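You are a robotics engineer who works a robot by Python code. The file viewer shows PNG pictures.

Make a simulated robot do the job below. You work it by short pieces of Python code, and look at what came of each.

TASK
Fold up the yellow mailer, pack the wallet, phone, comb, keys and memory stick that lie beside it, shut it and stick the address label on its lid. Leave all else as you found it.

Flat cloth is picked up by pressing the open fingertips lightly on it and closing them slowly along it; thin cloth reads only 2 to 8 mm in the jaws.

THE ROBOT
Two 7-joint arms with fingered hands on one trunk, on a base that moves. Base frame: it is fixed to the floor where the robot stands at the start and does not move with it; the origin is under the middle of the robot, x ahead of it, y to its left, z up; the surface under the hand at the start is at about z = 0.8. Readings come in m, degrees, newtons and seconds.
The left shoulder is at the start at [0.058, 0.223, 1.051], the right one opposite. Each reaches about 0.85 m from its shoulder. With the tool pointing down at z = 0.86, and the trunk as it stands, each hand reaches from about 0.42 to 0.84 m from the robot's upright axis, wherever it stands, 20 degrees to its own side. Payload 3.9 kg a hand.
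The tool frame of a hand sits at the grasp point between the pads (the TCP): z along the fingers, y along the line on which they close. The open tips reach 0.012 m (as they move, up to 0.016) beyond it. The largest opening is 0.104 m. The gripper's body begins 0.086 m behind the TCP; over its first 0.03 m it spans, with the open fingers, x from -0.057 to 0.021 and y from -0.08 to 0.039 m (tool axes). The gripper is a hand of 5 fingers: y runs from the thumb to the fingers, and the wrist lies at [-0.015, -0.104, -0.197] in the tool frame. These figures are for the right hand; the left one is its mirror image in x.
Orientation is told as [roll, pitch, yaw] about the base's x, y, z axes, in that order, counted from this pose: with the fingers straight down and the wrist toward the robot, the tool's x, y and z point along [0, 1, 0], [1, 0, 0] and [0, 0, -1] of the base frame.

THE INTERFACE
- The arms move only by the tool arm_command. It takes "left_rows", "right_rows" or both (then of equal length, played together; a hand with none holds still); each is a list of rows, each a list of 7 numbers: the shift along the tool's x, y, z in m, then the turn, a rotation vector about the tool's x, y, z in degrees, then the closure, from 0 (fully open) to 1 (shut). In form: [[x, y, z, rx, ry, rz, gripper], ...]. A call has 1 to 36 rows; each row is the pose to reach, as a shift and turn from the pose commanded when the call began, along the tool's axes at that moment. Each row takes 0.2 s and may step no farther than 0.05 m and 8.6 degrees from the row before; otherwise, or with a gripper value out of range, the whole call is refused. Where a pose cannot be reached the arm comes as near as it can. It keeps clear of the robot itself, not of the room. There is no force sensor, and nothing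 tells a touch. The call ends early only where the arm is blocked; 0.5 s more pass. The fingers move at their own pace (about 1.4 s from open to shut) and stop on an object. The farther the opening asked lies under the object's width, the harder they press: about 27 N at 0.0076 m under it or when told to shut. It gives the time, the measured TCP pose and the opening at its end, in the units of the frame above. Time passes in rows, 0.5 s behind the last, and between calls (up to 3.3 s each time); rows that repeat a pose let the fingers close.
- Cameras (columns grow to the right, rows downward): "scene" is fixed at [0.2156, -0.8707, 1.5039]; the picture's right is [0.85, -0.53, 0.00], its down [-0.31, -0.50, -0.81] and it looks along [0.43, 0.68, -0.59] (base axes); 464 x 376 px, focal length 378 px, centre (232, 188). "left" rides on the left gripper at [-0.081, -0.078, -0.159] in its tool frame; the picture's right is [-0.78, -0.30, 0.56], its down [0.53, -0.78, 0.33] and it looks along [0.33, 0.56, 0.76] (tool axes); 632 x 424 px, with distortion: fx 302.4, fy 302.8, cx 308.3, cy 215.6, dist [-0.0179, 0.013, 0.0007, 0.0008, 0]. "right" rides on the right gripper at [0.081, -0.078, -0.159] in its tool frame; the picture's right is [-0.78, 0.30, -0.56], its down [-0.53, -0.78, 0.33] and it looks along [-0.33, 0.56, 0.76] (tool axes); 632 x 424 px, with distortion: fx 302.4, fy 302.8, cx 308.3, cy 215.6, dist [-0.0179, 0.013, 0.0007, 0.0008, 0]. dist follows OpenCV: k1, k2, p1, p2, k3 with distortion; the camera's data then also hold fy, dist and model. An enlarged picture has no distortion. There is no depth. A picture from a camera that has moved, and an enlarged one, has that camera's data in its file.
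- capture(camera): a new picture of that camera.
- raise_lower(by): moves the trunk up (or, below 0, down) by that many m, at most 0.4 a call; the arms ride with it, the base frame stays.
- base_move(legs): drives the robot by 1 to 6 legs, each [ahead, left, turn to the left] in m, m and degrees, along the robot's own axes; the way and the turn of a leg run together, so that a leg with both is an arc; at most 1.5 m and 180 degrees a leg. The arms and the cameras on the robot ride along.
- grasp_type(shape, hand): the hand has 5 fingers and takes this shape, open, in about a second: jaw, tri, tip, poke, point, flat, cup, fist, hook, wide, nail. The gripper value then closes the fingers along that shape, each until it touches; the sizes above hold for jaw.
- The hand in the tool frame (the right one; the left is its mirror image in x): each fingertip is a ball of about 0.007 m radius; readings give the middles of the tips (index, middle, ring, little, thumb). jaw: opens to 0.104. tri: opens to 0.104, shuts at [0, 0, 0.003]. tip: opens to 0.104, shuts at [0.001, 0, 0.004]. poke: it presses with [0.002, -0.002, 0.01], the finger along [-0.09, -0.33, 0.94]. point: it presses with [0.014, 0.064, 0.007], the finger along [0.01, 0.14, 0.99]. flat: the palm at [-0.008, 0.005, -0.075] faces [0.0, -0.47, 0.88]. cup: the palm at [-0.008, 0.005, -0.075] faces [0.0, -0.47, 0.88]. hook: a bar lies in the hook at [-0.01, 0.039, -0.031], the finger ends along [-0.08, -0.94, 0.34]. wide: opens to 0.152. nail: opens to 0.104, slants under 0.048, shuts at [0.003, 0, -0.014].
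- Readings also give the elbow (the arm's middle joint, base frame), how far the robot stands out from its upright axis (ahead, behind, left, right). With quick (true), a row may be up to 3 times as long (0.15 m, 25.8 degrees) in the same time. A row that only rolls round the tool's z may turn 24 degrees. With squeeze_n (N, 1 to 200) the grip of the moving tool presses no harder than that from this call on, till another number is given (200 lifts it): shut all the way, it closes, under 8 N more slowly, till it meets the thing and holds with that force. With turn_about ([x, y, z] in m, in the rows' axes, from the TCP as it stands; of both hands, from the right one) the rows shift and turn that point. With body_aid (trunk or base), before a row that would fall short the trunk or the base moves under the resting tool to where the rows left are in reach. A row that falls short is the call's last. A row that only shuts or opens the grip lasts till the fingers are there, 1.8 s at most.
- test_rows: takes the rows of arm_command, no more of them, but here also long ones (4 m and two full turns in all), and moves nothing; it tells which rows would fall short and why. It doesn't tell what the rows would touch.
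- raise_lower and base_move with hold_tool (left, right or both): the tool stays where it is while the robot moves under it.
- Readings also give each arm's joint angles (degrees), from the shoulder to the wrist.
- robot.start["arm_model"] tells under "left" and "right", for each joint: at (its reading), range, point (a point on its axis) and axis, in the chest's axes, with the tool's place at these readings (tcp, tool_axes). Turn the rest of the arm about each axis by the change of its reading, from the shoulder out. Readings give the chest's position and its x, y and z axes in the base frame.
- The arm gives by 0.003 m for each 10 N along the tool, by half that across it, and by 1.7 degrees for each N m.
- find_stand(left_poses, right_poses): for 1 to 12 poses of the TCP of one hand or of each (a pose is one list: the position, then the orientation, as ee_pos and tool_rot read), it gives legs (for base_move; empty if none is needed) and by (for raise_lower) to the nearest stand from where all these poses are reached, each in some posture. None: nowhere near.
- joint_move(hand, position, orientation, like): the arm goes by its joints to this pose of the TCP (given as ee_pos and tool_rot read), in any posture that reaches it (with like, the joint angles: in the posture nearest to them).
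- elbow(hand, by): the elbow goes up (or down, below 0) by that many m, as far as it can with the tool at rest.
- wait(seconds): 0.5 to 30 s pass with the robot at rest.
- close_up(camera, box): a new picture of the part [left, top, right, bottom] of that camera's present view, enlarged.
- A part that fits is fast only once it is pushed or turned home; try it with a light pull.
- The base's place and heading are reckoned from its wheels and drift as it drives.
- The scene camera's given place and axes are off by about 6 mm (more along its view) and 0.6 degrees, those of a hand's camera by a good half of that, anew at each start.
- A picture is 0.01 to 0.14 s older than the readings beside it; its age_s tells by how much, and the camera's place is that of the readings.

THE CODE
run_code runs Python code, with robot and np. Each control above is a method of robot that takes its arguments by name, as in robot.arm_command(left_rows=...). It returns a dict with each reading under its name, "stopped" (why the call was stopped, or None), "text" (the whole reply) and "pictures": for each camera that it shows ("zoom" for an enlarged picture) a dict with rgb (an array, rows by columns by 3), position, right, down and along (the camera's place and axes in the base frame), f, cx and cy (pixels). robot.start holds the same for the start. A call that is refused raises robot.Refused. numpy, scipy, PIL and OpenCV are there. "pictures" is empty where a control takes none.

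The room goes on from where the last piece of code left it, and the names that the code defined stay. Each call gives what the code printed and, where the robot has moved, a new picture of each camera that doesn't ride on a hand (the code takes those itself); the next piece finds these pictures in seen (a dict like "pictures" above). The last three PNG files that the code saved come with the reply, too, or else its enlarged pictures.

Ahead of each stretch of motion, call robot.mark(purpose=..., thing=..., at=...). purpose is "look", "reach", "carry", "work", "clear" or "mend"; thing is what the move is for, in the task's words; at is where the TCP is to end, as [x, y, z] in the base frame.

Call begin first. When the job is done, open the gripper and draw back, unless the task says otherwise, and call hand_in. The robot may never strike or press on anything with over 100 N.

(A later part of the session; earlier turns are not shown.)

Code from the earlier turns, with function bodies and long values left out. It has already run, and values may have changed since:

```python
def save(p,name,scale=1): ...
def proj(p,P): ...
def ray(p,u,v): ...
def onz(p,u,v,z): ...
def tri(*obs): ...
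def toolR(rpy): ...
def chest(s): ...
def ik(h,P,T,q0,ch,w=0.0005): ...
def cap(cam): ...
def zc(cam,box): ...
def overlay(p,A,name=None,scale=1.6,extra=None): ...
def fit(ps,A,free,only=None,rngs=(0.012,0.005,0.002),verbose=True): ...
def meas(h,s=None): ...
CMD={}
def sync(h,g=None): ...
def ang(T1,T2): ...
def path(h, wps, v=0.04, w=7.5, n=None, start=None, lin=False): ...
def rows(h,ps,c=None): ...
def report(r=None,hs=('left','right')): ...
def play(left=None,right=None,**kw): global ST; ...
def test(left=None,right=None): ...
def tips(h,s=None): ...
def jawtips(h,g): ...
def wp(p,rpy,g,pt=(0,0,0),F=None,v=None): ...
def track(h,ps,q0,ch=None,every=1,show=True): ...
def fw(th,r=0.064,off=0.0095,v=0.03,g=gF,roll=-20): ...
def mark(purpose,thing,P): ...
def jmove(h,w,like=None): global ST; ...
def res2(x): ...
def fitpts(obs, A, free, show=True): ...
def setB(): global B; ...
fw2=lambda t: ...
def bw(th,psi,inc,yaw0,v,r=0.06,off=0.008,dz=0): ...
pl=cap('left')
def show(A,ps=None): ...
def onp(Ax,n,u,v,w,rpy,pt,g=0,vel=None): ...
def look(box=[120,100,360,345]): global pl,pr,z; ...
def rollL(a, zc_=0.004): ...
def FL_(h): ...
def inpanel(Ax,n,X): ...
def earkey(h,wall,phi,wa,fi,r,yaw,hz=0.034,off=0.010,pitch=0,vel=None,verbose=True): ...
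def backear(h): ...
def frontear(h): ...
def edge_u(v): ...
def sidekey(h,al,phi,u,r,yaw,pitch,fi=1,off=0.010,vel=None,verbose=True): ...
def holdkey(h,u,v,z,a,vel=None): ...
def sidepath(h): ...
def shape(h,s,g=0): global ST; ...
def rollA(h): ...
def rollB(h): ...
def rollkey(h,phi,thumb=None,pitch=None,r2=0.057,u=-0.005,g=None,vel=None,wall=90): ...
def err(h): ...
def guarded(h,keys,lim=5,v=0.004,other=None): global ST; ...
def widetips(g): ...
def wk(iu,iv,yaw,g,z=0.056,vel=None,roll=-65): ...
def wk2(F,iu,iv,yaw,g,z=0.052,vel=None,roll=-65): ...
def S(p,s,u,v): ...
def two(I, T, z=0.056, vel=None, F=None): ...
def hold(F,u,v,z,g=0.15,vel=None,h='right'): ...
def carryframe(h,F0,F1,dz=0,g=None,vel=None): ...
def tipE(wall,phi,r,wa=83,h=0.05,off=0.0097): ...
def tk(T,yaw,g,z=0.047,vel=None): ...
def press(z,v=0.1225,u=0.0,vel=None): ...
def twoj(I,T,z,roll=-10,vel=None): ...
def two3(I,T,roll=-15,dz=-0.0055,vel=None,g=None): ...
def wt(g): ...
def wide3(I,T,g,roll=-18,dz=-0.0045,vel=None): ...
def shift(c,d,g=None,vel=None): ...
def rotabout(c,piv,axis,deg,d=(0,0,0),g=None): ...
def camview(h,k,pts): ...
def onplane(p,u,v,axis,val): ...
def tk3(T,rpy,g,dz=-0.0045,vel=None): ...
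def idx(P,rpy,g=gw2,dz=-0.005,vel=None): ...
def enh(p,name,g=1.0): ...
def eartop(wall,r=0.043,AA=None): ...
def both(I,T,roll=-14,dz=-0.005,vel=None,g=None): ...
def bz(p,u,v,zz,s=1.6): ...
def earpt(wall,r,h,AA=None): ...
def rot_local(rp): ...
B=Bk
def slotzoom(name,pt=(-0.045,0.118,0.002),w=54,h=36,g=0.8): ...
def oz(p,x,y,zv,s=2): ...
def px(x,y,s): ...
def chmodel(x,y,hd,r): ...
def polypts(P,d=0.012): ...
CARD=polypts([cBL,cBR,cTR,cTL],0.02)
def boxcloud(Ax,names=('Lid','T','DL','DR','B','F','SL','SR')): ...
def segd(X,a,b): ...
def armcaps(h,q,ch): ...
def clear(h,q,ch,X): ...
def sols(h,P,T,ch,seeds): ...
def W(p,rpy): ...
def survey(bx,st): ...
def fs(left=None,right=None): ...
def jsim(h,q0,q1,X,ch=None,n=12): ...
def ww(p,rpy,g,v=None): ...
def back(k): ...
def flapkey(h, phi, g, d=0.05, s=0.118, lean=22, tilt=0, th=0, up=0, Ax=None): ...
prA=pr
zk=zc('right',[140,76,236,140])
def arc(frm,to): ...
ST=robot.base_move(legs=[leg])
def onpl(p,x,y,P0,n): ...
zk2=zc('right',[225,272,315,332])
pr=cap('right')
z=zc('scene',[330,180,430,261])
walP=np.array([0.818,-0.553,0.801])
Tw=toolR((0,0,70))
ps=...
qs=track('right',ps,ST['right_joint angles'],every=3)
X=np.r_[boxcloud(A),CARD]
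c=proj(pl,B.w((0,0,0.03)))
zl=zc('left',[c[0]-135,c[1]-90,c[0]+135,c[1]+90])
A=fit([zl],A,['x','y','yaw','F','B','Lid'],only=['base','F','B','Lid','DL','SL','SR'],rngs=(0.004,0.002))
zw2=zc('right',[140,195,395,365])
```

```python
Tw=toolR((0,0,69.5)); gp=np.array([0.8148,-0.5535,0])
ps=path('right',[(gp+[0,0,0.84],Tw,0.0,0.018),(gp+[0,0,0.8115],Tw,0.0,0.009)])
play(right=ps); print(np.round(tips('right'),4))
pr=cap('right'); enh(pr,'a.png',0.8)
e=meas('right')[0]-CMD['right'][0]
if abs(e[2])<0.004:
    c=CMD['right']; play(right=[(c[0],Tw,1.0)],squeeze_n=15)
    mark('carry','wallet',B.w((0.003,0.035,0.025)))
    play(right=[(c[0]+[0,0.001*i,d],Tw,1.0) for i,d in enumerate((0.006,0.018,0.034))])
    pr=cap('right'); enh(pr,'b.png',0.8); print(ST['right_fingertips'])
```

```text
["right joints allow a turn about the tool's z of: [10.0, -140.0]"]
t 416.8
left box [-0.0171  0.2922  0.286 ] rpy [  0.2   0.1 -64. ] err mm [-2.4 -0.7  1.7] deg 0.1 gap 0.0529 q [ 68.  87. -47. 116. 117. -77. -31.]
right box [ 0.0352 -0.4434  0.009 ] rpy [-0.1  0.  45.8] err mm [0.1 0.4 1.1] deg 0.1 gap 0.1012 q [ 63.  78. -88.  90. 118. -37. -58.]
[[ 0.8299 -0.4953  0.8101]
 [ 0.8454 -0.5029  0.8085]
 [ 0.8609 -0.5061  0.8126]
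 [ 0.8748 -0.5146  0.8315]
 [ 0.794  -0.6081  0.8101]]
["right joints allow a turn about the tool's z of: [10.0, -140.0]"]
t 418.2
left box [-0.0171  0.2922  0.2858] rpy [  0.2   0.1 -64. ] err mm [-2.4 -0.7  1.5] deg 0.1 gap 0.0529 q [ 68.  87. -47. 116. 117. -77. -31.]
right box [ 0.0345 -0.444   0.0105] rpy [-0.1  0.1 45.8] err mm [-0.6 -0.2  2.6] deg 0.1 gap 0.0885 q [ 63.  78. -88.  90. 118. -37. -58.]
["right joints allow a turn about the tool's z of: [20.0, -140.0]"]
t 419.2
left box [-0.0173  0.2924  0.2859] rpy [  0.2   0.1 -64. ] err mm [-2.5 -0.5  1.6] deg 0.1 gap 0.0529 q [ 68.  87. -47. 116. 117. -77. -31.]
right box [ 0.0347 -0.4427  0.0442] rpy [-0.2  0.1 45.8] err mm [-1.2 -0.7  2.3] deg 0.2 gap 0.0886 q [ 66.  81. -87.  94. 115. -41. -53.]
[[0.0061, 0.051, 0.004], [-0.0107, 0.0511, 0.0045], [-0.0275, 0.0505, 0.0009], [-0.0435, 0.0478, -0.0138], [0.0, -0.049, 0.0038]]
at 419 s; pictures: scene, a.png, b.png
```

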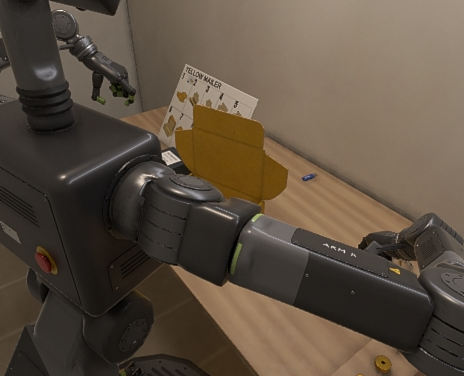

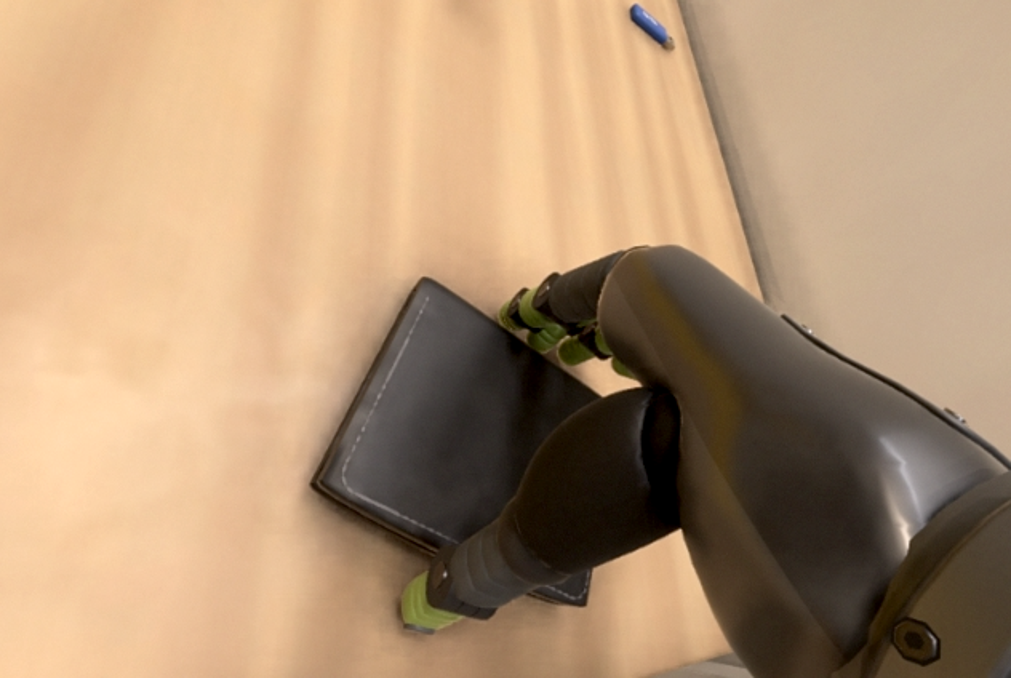

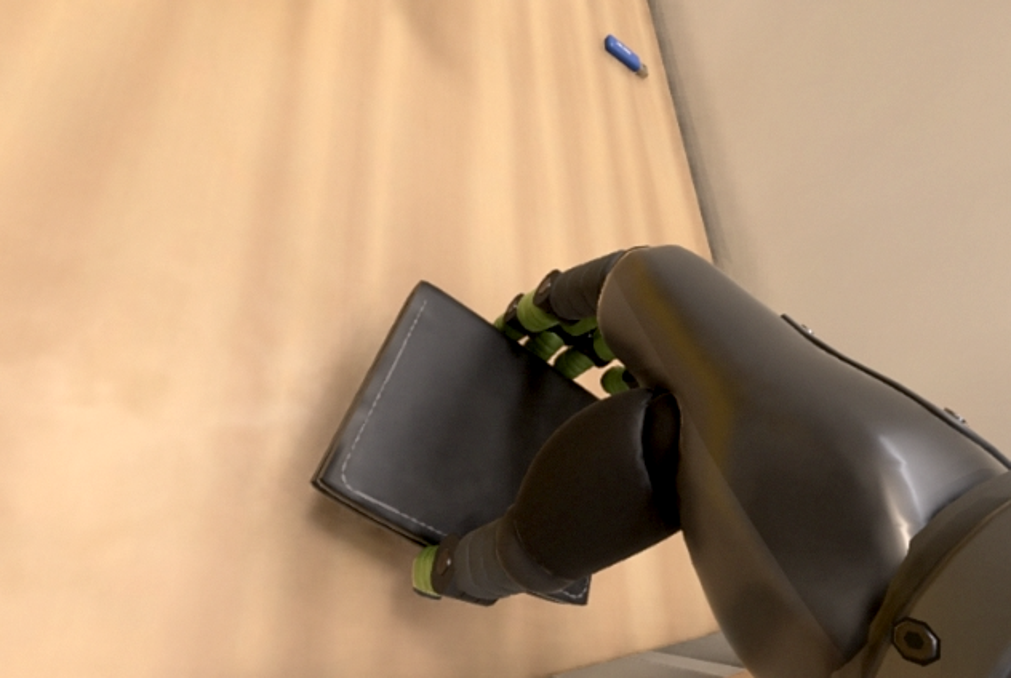

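```python
ps=path('right',[wp((0.015,-0.38,0.09),(0,0,40),1.0,v=0.035),wp((-0.012,-0.21,0.13),(0,0,20),1.0),wp((-0.006,-0.02,0.125),(0,0,2),1.0),wp((0.001,0.033,0.095),(0,0,0),1.0,v=0.028),wp((0.001,0.036,0.05),(0,0,0),1.0,v=0.02)],v=0.045)
qs=track('right',ps,ST['right_joint angles'],show=False); X=np.r_[boxcloud(A),CARD]
print([clear('right',q,chest(ST),X)[0] for q in qs]); print([np.round(B.b(p[0]),3).tolist() for p in ps]); test(right=ps)
play(right=ps)
look(); overlay(pr,A,'b.png'); c=proj(pl,B.w((0,0,0.03))); zl=zc('left',[c[0]-135,c[1]-90,c[0]+135,c[1]+90]); enh(zl,'a.png',0.7)
```

```text
[0.227, 0.204, 0.177, 0.147, 0.118, 0.094, 0.079, 0.073, 0.07, 0.068, 0.066, 0.063, 0.06, 0.059, 0.059, 0.059]
[[0.027, -0.42, 0.064], [0.019, -0.394, 0.083], [0.011, -0.363, 0.097], [0.003, -0.326, 0.11], [-0.004, -0.283, 0.121], [-0.01, -0.239, 0.128], [-0.013, -0.197, 0.13], [-0.013, -0.153, 0.13], [-0.012, -0.106, 0.129], [-0.01, -0.063, 0.127], [-0.007, -0.027, 0.126], [-0.003, 0.003, 0.119], [0.0, 0.027, 0.104], [0.001, 0.034, 0.088], [0.001, 0.035, 0.07], [0.001, 0.036, 0.05]]
16 rows: every row is in reach
right fingertips at the last pose, as now bent (base frame): [[0.634, -0.102, 0.852], [0.64, -0.117, 0.852], [0.647, -0.132, 0.856], [0.651, -0.148, 0.871], [0.545, -0.148, 0.852]]
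["right joints allow a turn about the tool's z of: [80.0, -250.0]"]
t 423.7
left box [-0.0146  0.2934  0.286 ] rpy [  0.1   0.1 -64. ] err mm [0.2 0.5 1.7] deg 0.0 gap 0.0529 q [ 68.  87. -46. 116. 117. -77. -31.]
right box [0.0018 0.0373 0.0502] rpy [ 0.1 -0.2 -0.1] err mm [0.8 1.3 0.2] deg 0.3 gap 0.0881 q [ 67.   8. -94. 111.  28. -98.  98.]
at 424 s; pictures: scene, b.png, a.png
```

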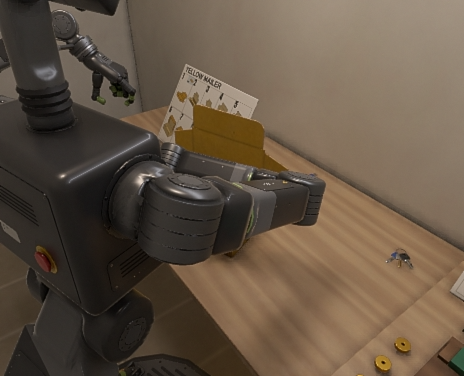

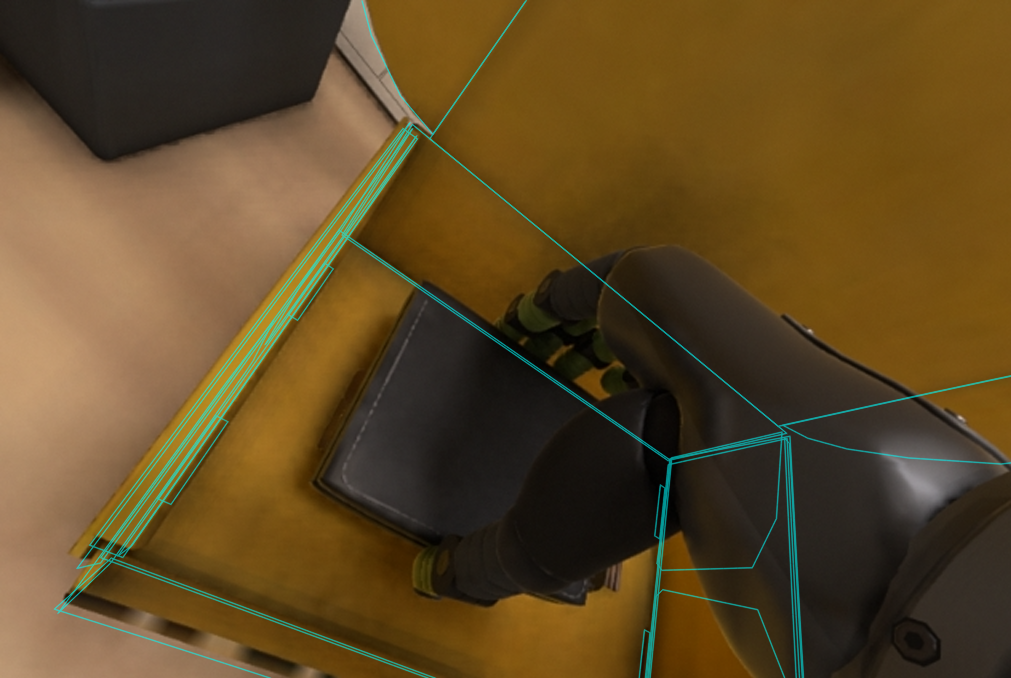

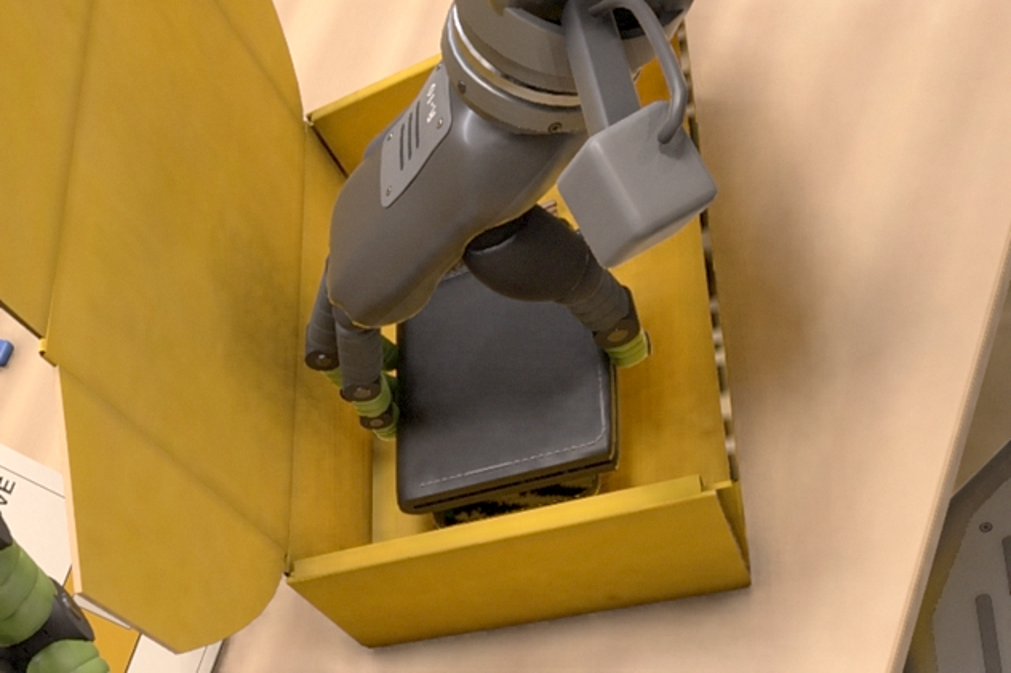

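```python
play(right=path('right',[wp((0.0,0.037,0.0255),(0,0,0),1.0,v=0.009)]))
c=CMD['right']; mark('clear','wallet',B.w((0,0.0,0.13)))
play(right=[(c[0],c[1],0.03)],squeeze_n=200)
for k_,(x,y,h_) in {'blue tip':(313,606,.0025),'black tip':(696,500,.008),'blueL':(308,355,.003),'blackR':(612,290,.008),'ring far':(435,100,.0065),'ringL':(357,190,.0065),'ringR':(524,185,.0065),'brass root':(484,400,.005),'brass mid':(505,520,.005),'blackBot':(525,386,.008)}.items(): print(k_,np.round(onz(zk2,*px(x,y,1.5),0.8005+h_),4))
print('old frame',[np.round(onz(zk,*px(x,y,1.5),0.8005+h_),4) for x,y,h_ in [(322,478,.0025),(520,492,.005),(668,420,.008),(263,288,.003)]])
look(); c=proj(pl,B.w((0,0,0.03))); zl=zc('left',[c[0]-135,c[1]-90,c[0]+135,c[1]+90]); enh(zl,'a.png',0.7)
```

```text
["right joints allow a turn about the tool's z of: [80.0, -80.0]"]
t 424.8
left box [-0.0146  0.2934  0.286 ] rpy [  0.1   0.1 -64. ] err mm [0.2 0.5 1.7] deg 0.0 gap 0.0529 q [ 68.  87. -46. 116. 117. -77. -31.]
right box [0.0011 0.0377 0.028 ] rpy [ 0.1 -0.3 -0.1] err mm [1.1 0.7 2.5] deg 0.3 gap 0.0881 q [ 65.   8. -96. 109.  25. -96.  98.]
["right joints allow a turn about the tool's z of: [80.0, -80.0]"]
t 426.4
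left box [-0.0146  0.2934  0.286 ] rpy [  0.1   0.1 -64. ] err mm [0.1 0.5 1.7] deg 0.0 gap 0.0529 q [ 68.  87. -46. 116. 117. -77. -31.]
right box [0.0007 0.0381 0.0282] rpy [ 0.1 -0.2 -0.1] err mm [0.7 1.1 2.7] deg 0.3 gap 0.1021 q [ 65.   8. -96. 109.  25. -96.  98.]
blue tip [ 0.9092 -0.5282  0.803 ]
black tip [ 0.9401 -0.5758  0.8085]
blueL [ 0.9382 -0.5156  0.8035]
blackR [ 0.962  -0.5537  0.8085]
ring far [ 0.9763 -0.5194  0.807 ]
ringL [ 0.9601 -0.5129  0.807 ]
ringR [ 0.9708 -0.5364  0.807 ]
brass root [ 0.9417 -0.5414  0.8055]
brass mid [ 0.9281 -0.5498  0.8055]
blackBot [ 0.9448 -0.5453  0.8085]
old frame [array([ 0.905, -0.532,  0.803]), array([ 0.9134, -0.5596,  0.8055]), array([ 0.9352, -0.5792,  0.8085]), array([ 0.9351, -0.5184,  0.8035])]
at 426 s; pictures: scene, a.png
```

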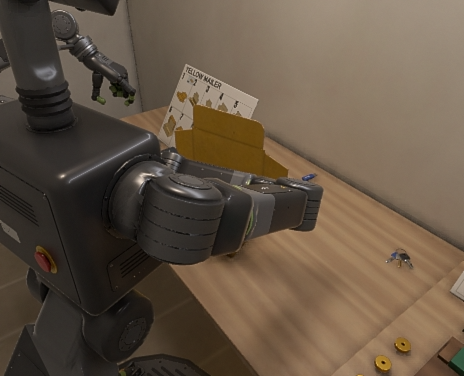

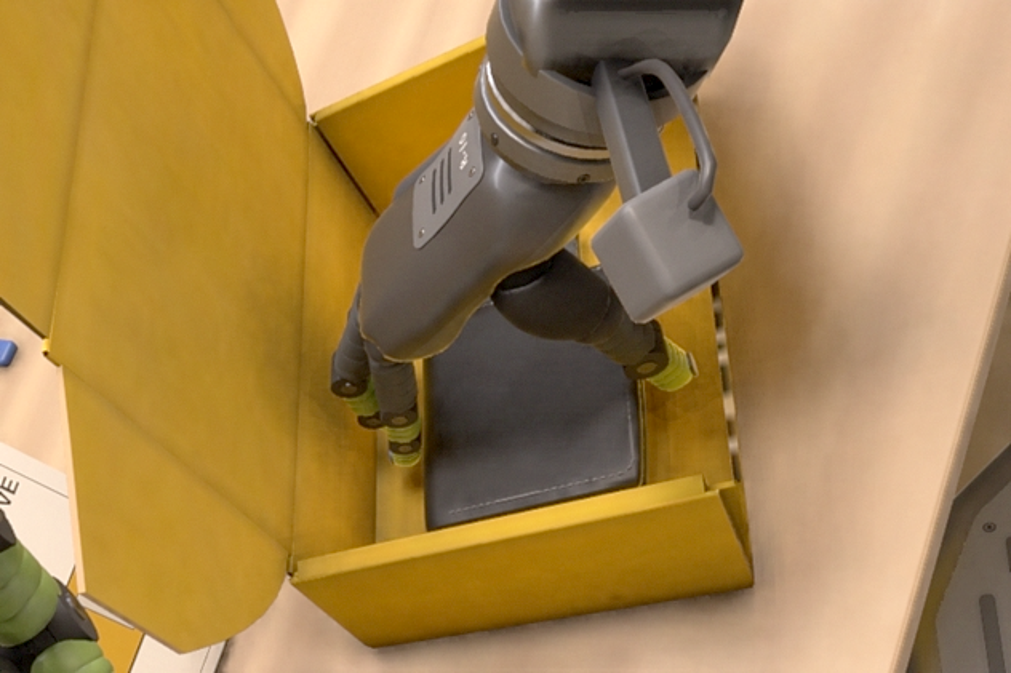

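```python
keyP=np.array([0.9554,-0.534,0.801]); Tk=toolR((0,0,48.5))
mark('reach','keys',keyP+[0,0,0.01])
ps=path('right',[wp((0.0,0.036,0.065),(0,0,0),0.04,v=0.025),wp((-0.004,0.015,0.118),(0,0,0),0.1),wp((-0.015,-0.2,0.13),(0,0,10),0.25),wp((0.04,-0.37,0.11),(0,0,20),0.28),(keyP+[-0.012,0.006,0.06],Tk,0.28),(keyP+[0,0,0.04],Tk,0.28,0.02)],v=0.048)
qs=track('right',ps,ST['right_joint angles'],show=False); X=np.r_[boxcloud(A),CARD]
CARD2=polypts([[0.885,-0.68,0.865],[1.04,-0.67,1.13],[1.06,-1.1,1.13],[0.91,-1.11,0.865]],0.02)
print([clear('right',q,chest(ST),X)[0] for q in qs]); print([clear('right',q,chest(ST),CARD2) for q in qs[-4:]],np.round(qs[-1]))
qk=ik('right',keyP+[0,0,0.01],Tk,qs[-1],chest(ST))[0]; print(clear('right',qk,chest(ST),CARD2)); test(right=ps)
```

```text
[0.058, 0.06, 0.063, 0.066, 0.07, 0.073, 0.077, 0.081, 0.086, 0.1, 0.121, 0.146, 0.169, 0.19, 0.195, 0.207, 0.221, 0.232, 0.237]
[(0.097, 'hand'), (0.067, 'wr'), (0.05, 'wr'), (0.041, 'wr')] [ 66.  60. -78.  63. 105. -43. -36.]
(0.033, 'wr')
19 rows: every row is in reach
right fingertips at the last pose, as now bent (base frame): [[0.986, -0.489, 0.839], [1.001, -0.498, 0.839], [1.014, -0.509, 0.843], [1.024, -0.52, 0.861], [0.915, -0.578, 0.84]]
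at 426 s; pictures: scene
```

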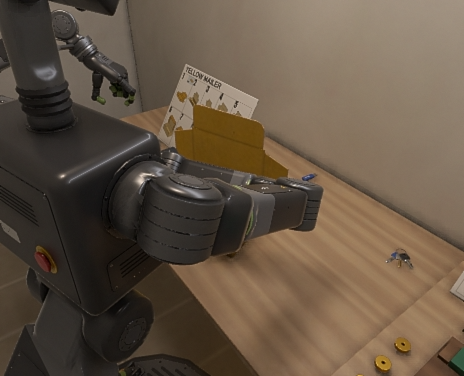

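```python
zc2=zc('scene',[424,255,464,300]); save(zc2,'a.png',2); print(zc2['rgb'].shape)
for zt in (0.855,0.865,0.875):
    P0=onz(prA,*px(446,230,1.6),zt); 
    o,d=ray(prA,*px(555,0,1.6)); ts=np.linspace(0.1,0.8,700); Xs=o+ts[:,None]*d
    dv=Xs-P0; i=np.argmin(np.abs(np.degrees(np.arctan2(np.hypot(dv[:,0],dv[:,1]),dv[:,2]))-30))
    print(zt,np.round(P0,3),np.round(Xs[i],3),np.round(proj(zc2,P0+[0.004,0.003,0])*2))
```

```text
(376, 464, 3)
0.855 [ 0.9   -0.684  0.855] [ 0.778 -0.578  1.137] [704. 565.]
0.865 [ 0.892 -0.679  0.865] [ 0.773 -0.575  1.139] [654. 514.]
0.875 [ 0.884 -0.674  0.875] [ 0.768 -0.573  1.141] [603. 463.]
at 426 s; pictures: a.png
```

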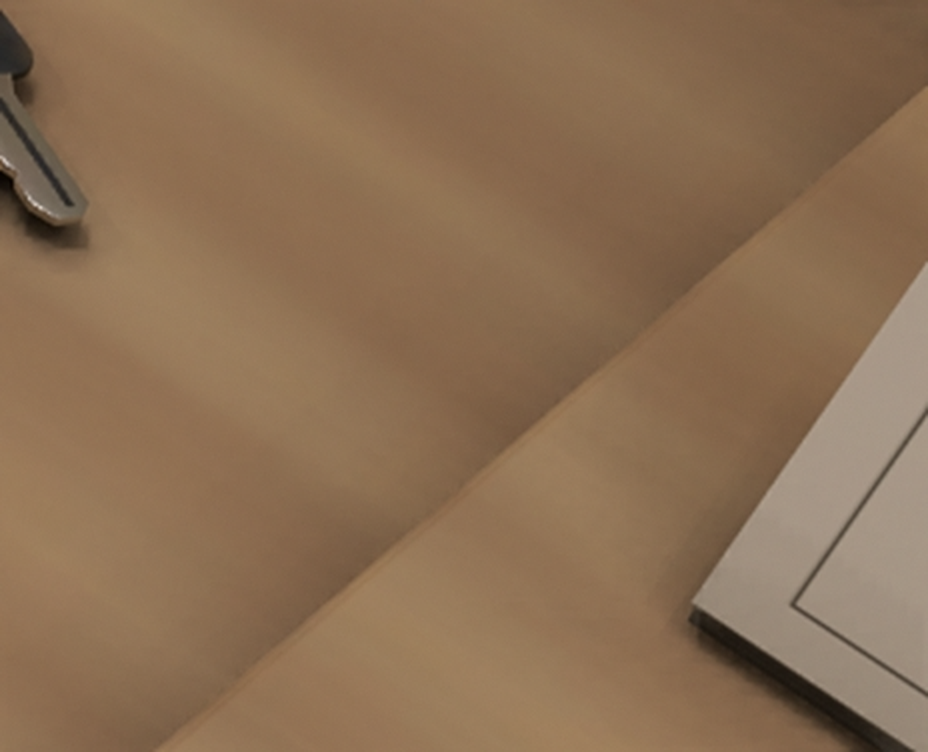

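```python
n_=np.array([-0.065,1,0]); print(onpl(prA,*px(555,0,1.6),np.array([0.902,-0.685,0.853]),n_))
play(right=ps); print(ST['right_fingertips'])
look([340,180,464,280]); c=proj(pr,keyP); zk4=zc('right',[c[0]-105,c[1]-70,c[0]+105,c[1]+70]); enh(zk4,'b.png',0.8); save(z,'c.png',2)
c=proj(pl,B.w((0,0,0.03))); zl=zc('left',[c[0]-135,c[1]-90,c[0]+135,c[1]+90]); overlay(zl,A,'a.png')
```

```text
[ 1.0078 -0.6781  1.0393]
["right joints allow a turn about the tool's z of: [10.0, -40.0]"]
t 431.3
left box [-0.0156  0.2918  0.2847] rpy [  0.1   0.1 -64. ] err mm [-0.8 -1.2  0.4] deg 0.0 gap 0.0529 q [ 68.  87. -46. 116. 117. -77. -31.]
right box [ 0.1703 -0.479   0.0401] rpy [ 0.1  0.  24.6] err mm [-1.4  3.6  2.7] deg 0.2 gap 0.0779 q [ 68.  62. -81.  66. 105. -42. -34.]
[[0.0061, 0.0445, 0.0039], [-0.0119, 0.0452, 0.0034], [-0.0271, 0.0457, 0.0004], [-0.0422, 0.0462, -0.0138], [0.0003, -0.0453, 0.0029]]
at 431 s; pictures: scene, b.png, c.png, a.png
```

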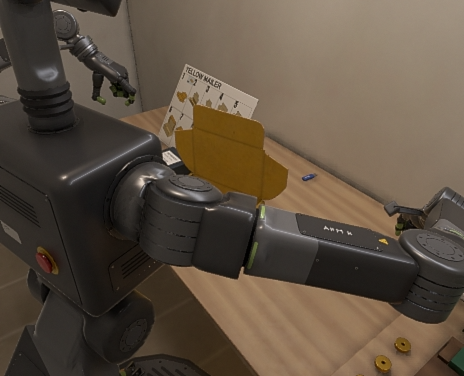

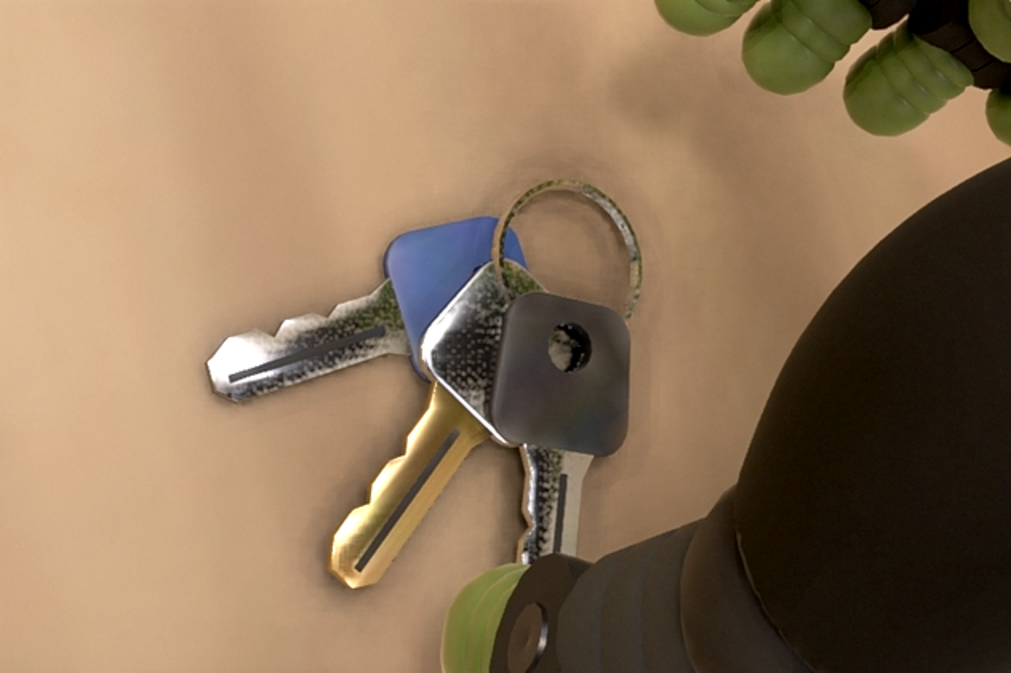

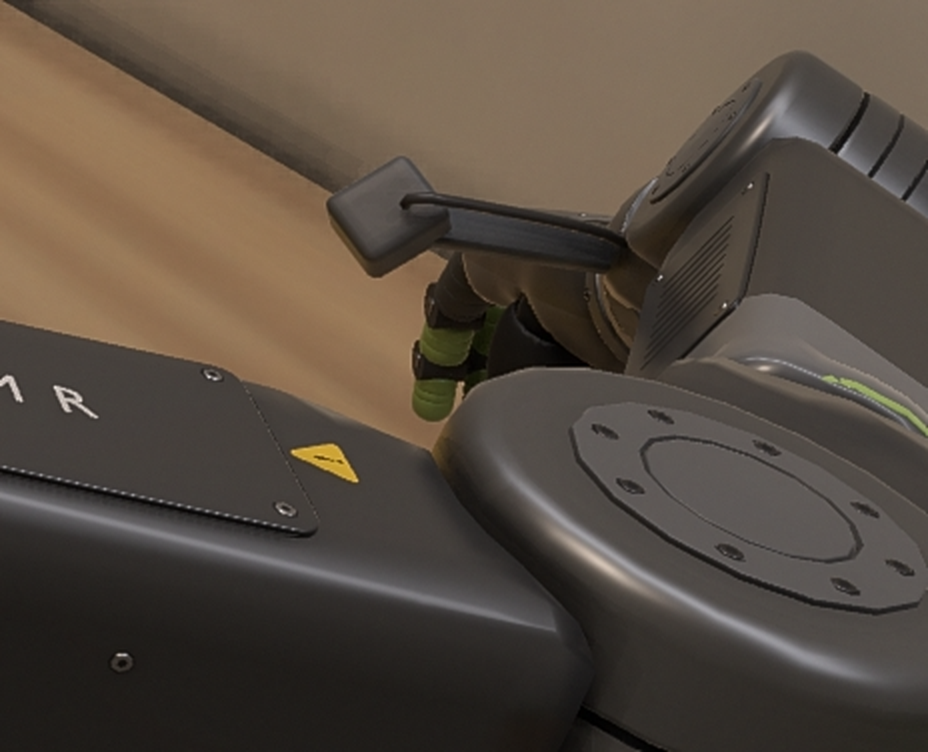

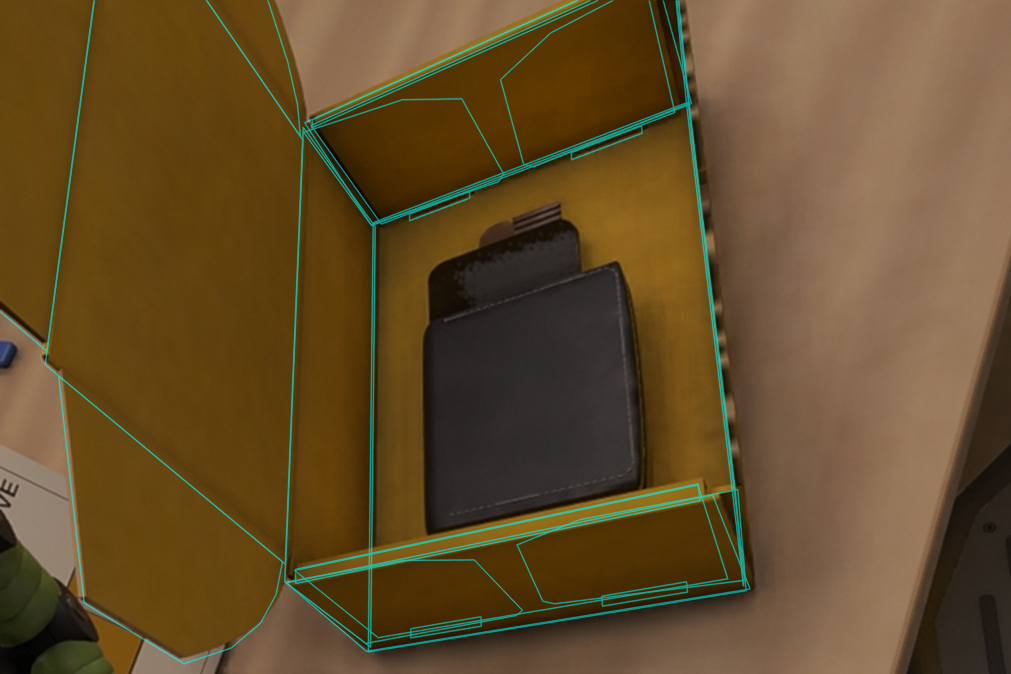

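```python
K={}
for k_,(x,y,h_) in {'blue tip':(213,385,.0025),'brass tip':(350,585,.005),'root':(505,445,.007),'black mid':(548,550,.008),'blackR':(625,445,.008),'ring far':(565,181,.0065),'ringL':(494,265,.0065),'ringR':(641,268,.0065),'brassR':(385,572,.005),'blackL':(520,555,.008)}.items(): K[k_]=onz(zk4,*px(x,y,1.6),0.8005+h_); print(k_,np.round(K[k_],4))
print(tri((zk4,*px(570,348,1.6)),(zk2,*px(510,264,1.5))),tri((zk4,*px(231,378,1.6)),(zk2,*px(320,592,1.5))),tri((zk4,*px(563,476,1.6)),(zk2,*px(597,356,1.5))))
print(np.round(tips('right'),4))
```

```text
blue tip [ 0.91   -0.5286  0.803 ]
brass tip [ 0.9204 -0.5582  0.8055]
root [ 0.9463 -0.5481  0.8075]
black mid [ 0.9479 -0.5634  0.8085]
blackR [ 0.9648 -0.5539  0.8085]
ring far [ 0.9686 -0.5137  0.807 ]
ringL [ 0.9526 -0.5233  0.807 ]
ringR [ 0.9776 -0.5298  0.807 ]
brassR [ 0.9254 -0.5583  0.8055]
blackL [ 0.9435 -0.5626  0.8085]
(array([ 0.9598, -0.5378,  0.8084]), [0.0005, 0.0005]) (array([ 0.9115, -0.5283,  0.8041]), [0.0006, 0.0006]) (array([ 0.9529, -0.5546,  0.8086]), [0.0003, 0.0003])
[[ 0.9777 -0.494   0.8398]
 [ 0.9916 -0.5055  0.8403]
 [ 1.0033 -0.5152  0.8433]
 [ 1.015  -0.5249  0.8574]
 [ 0.9223 -0.5649  0.8408]]
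at 431 s; pictures: none, as the robot has not moved
```

```python
Tk=toolR((0,0,51)); gp=np.array([0.958,-0.5363,0])
play(right=path('right',[(gp+[0,0,0.822],Tk,0.28,0.012),(gp+[0,0,0.8075],Tk,0.28,0.007)])); print(np.round(tips('right'),4))
pr=cap('right'); c=proj(pr,keyP); zk4=zc('right',[c[0]-135,c[1]-90,c[0]+135,c[1]+90]); enh(zk4,'b.png',0.8)
```

```text
["right joints allow a turn about the tool's z of: [10.0, -30.0]"]
t 432.6
left box [-0.0158  0.293   0.2857] rpy [  0.2   0.1 -64. ] err mm [-1.1  0.   1.4] deg 0.1 gap 0.0529 q [ 68.  87. -46. 116. 117. -77. -31.]
right box [ 0.1731 -0.4837  0.0083] rpy [ 0.  -0.3 27.4] err mm [0.  2.1 4.4] deg 0.3 gap 0.0776 q [ 64.  58. -78.  58. 110. -42. -44.]
[[ 0.9804 -0.4959  0.8082]
 [ 0.9949 -0.5067  0.8087]
 [ 1.007  -0.5159  0.8117]
 [ 1.019  -0.525   0.8259]
 [ 0.9282 -0.5697  0.8086]]
at 433 s; pictures: scene, b.png
```

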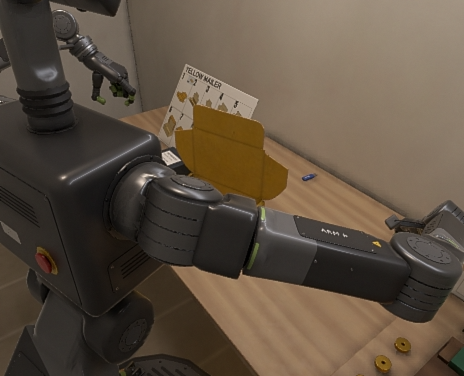

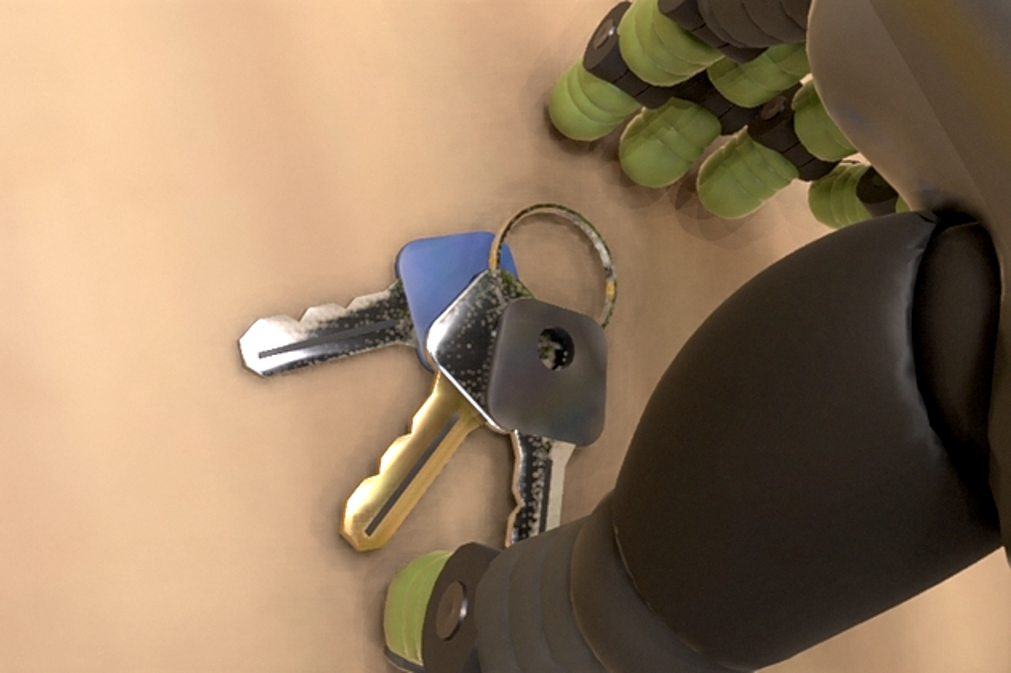

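```python
P=gp+[0,0,0.8082]
play(right=[(P,Tk,0.36),(P,Tk,0.44),(P,Tk,0.52),(P,Tk,1.0),(P,Tk,1.0)],squeeze_n=7); print(np.round(tips('right'),4))
pr=cap('right'); c=proj(pr,keyP); zk4=zc('right',[c[0]-135,c[1]-90,c[0]+135,c[1]+90]); enh(zk4,'a.png',0.8)
```

```text
["right joints allow a turn about the tool's z of: [10.0, -30.0]"]
t 434.7
left box [-0.0156  0.2932  0.2856] rpy [  0.1   0.1 -64. ] err mm [-0.9  0.3  1.3] deg 0.0 gap 0.0529 q [ 68.  87. -46. 116. 117. -77. -31.]
right box [ 0.1731 -0.4841  0.0088] rpy [ 0.1 -0.3 27.5] err mm [-0.   1.7  4.2] deg 0.4 gap 0.0375 q [ 64.  58. -78.  58. 110. -42. -44.]
[[ 0.969  -0.5108  0.8082]
 [ 0.9826 -0.5218  0.8082]
 [ 0.9917 -0.5351  0.8126]
 [ 1.0045 -0.5433  0.8245]
 [ 0.9415 -0.5545  0.8091]]
at 435 s; pictures: scene, a.png
```

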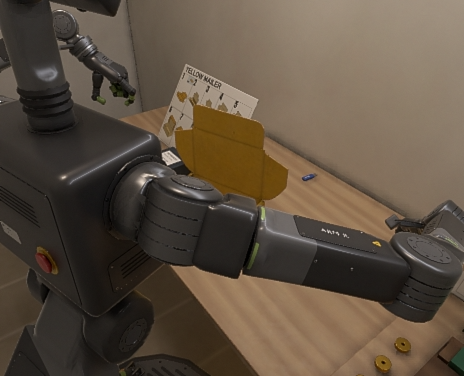

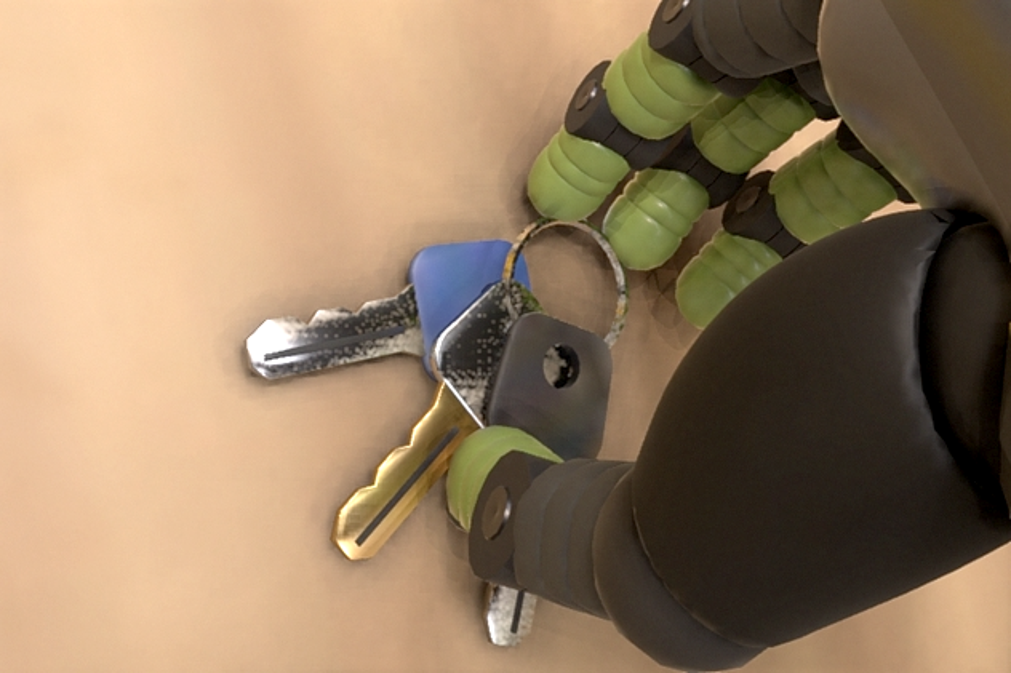

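```python
mark('carry','keys',B.w((0.014,0.035,0.043)))
P=CMD['right'][0]
play(right=[(P+[-0.001*i,0.001*i,d],Tk,1.0) for i,d in enumerate((0.005,0.014,0.026,0.04))]); print(ST['right_fingertips'])
pr=cap('right'); zk4=zc('right',[c[0]-135,c[1]-90,c[0]+135,c[1]+90]); enh(zk4,'a.png',0.8)
```

```text
["right joints allow a turn about the tool's z of: [160.0, -40.0]"]
t 436.1
left box [-0.016   0.2921  0.2856] rpy [  0.1   0.1 -64. ] err mm [-1.3 -0.9  1.3] deg 0.0 gap 0.0529 q [ 68.  87. -46. 116. 117. -77. -31.]
right box [ 0.1708 -0.4791  0.0484] rpy [ 0.  -0.2 27.5] err mm [-0.8  2.6  3.8] deg 0.3 gap 0.0301 q [ 69.  62. -81.  65. 108. -44. -38.]
[[0.0058, 0.0192, 0.0035], [-0.0113, 0.0228, 0.0044], [-0.0266, 0.0176, -0.0003], [-0.042, 0.0194, -0.0125], [0.0008, -0.0204, 0.0013]]
at 436 s; pictures: scene, a.png
```

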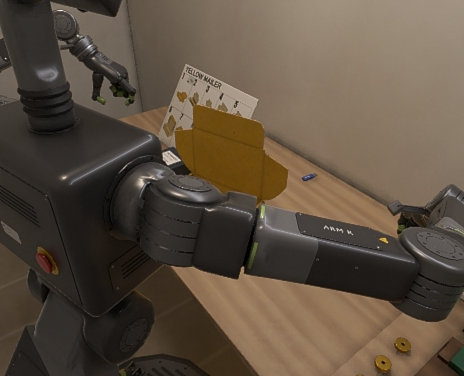

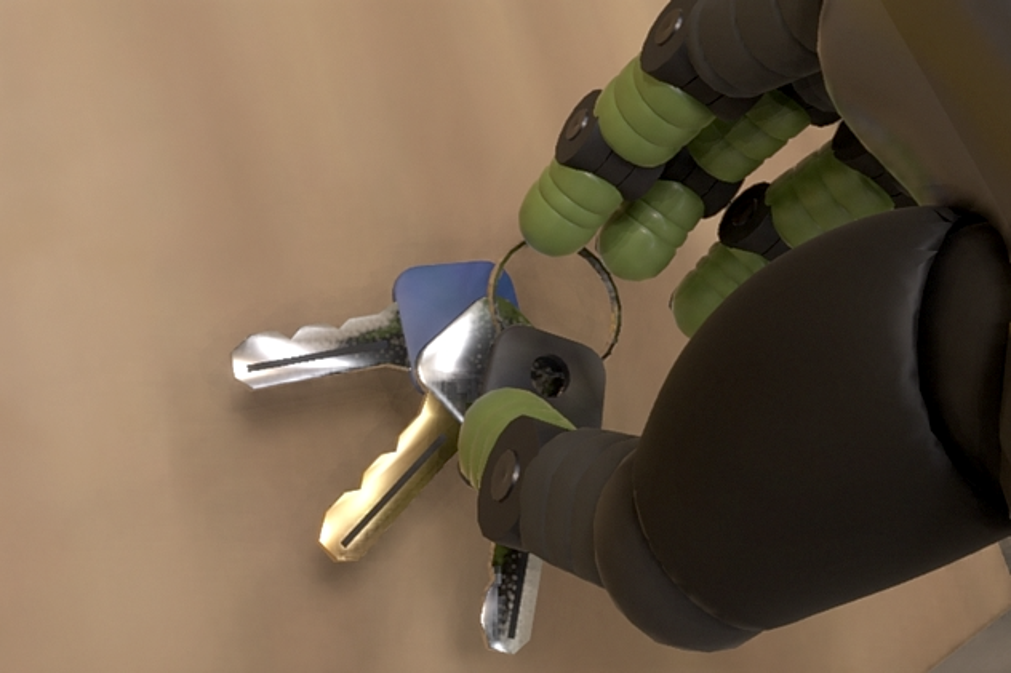

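```python
ps=path('right',[wp((0.10,-0.41,0.055),(0,0,24),1.0,v=0.028),wp((0.01,-0.30,0.085),(0,0,18),1.0),wp((-0.01,-0.18,0.12),(0,0,12),1.0),wp((0.0,-0.03,0.115),(0,0,6),1.0),wp((0.012,0.028,0.085),(0,0,5),1.0,v=0.025),wp((0.014,0.035,0.06),(0,0,5),1.0,v=0.015)],v=0.038)
qs=track('right',ps,ST['right_joint angles'],show=False); X=np.r_[boxcloud(A),CARD]
cl_=[clear('right',q,chest(ST),X)[0] for q in qs]; print(cl_); test(right=ps)
if min(cl_)>0.03: play(right=ps)
look(); enh(pr,'b.png',0.8); c=proj(pl,B.w((0,0,0.03))); zl=zc('left',[c[0]-135,c[1]-90,c[0]+135,c[1]+90]); enh(zl,'a.png',0.7)
```

```text
[0.225, 0.209, 0.194, 0.18, 0.169, 0.156, 0.135, 0.118, 0.099, 0.082, 0.073, 0.07, 0.067, 0.064, 0.06, 0.056, 0.051, 0.047, 0.045, 0.044]
20 rows: every row is in reach
right fingertips at the last pose, as now bent (base frame): [[0.615, -0.109, 0.863], [0.627, -0.122, 0.862], [0.63, -0.139, 0.866], [0.639, -0.151, 0.878], [0.584, -0.132, 0.864]]
["right joints allow a turn about the tool's z of: [90.0, -240.0]"]
t 441.1
left box [-0.0163  0.2946  0.2844] rpy [  0.1   0.1 -64. ] err mm [-1.6  1.7  0.1] deg 0.0 gap 0.0529 q [ 68.  87. -46. 116. 117. -77. -31.]
right box [0.0164 0.0358 0.0622] rpy [-0.1 -0.1  5.3] err mm [2.4 0.8 2.2] deg 0.3 gap 0.0002 q [ 68.  10. -91. 110.  29. -94.  90.]
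at 441 s; pictures: scene, b.png, a.png
```

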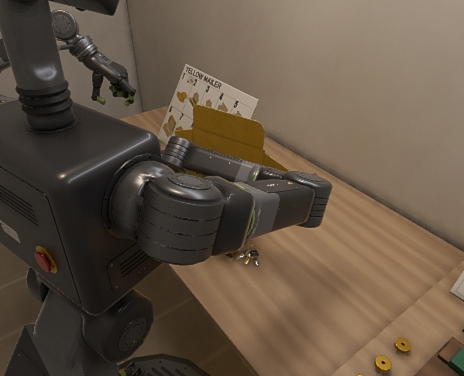

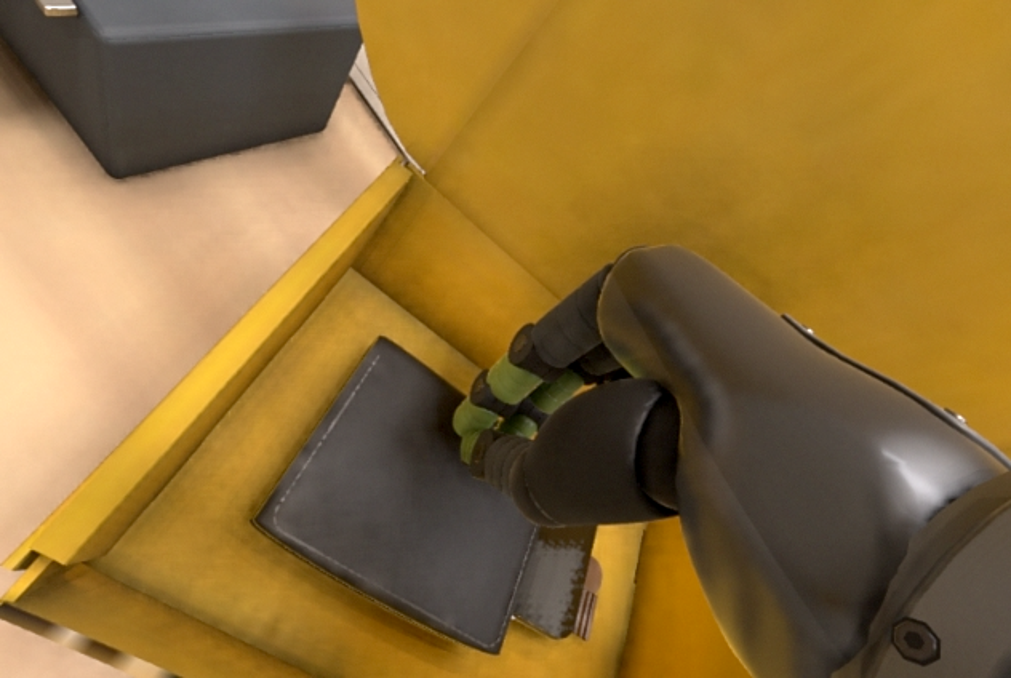

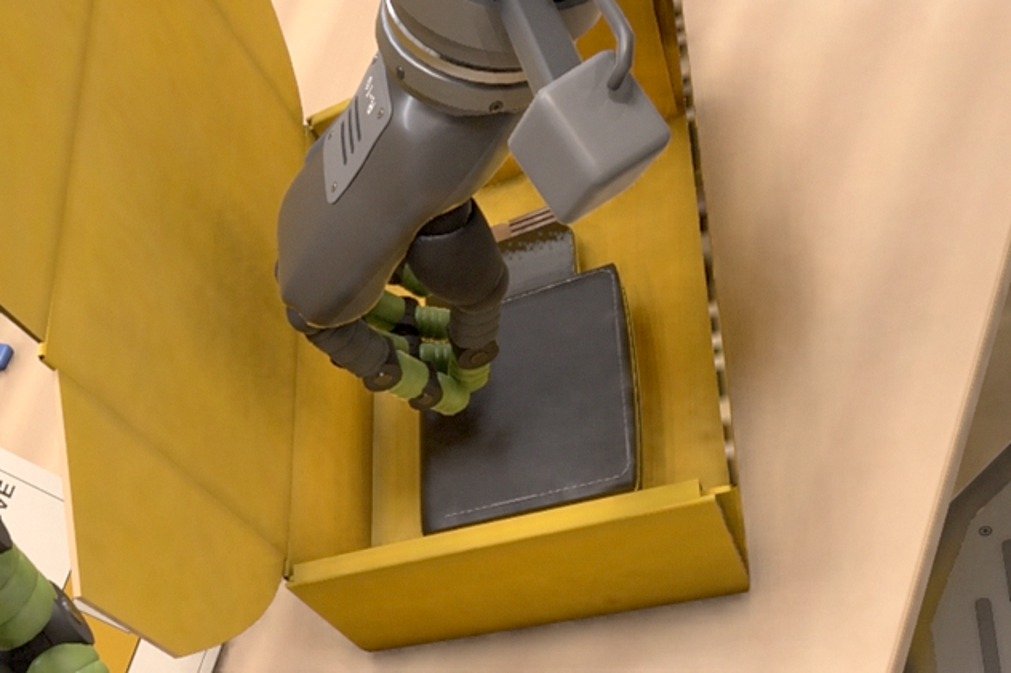

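```python
zs=zc('scene',[220,236,274,280]); enh(zs,'a.png',0.7)
print(B.b(onz(zs,232,188,0.805)))
enh(pl,'b.png',0.8)
```

```text
[-0.0594 -0.1607  0.0014]
at 441 s; pictures: a.png, b.png
```

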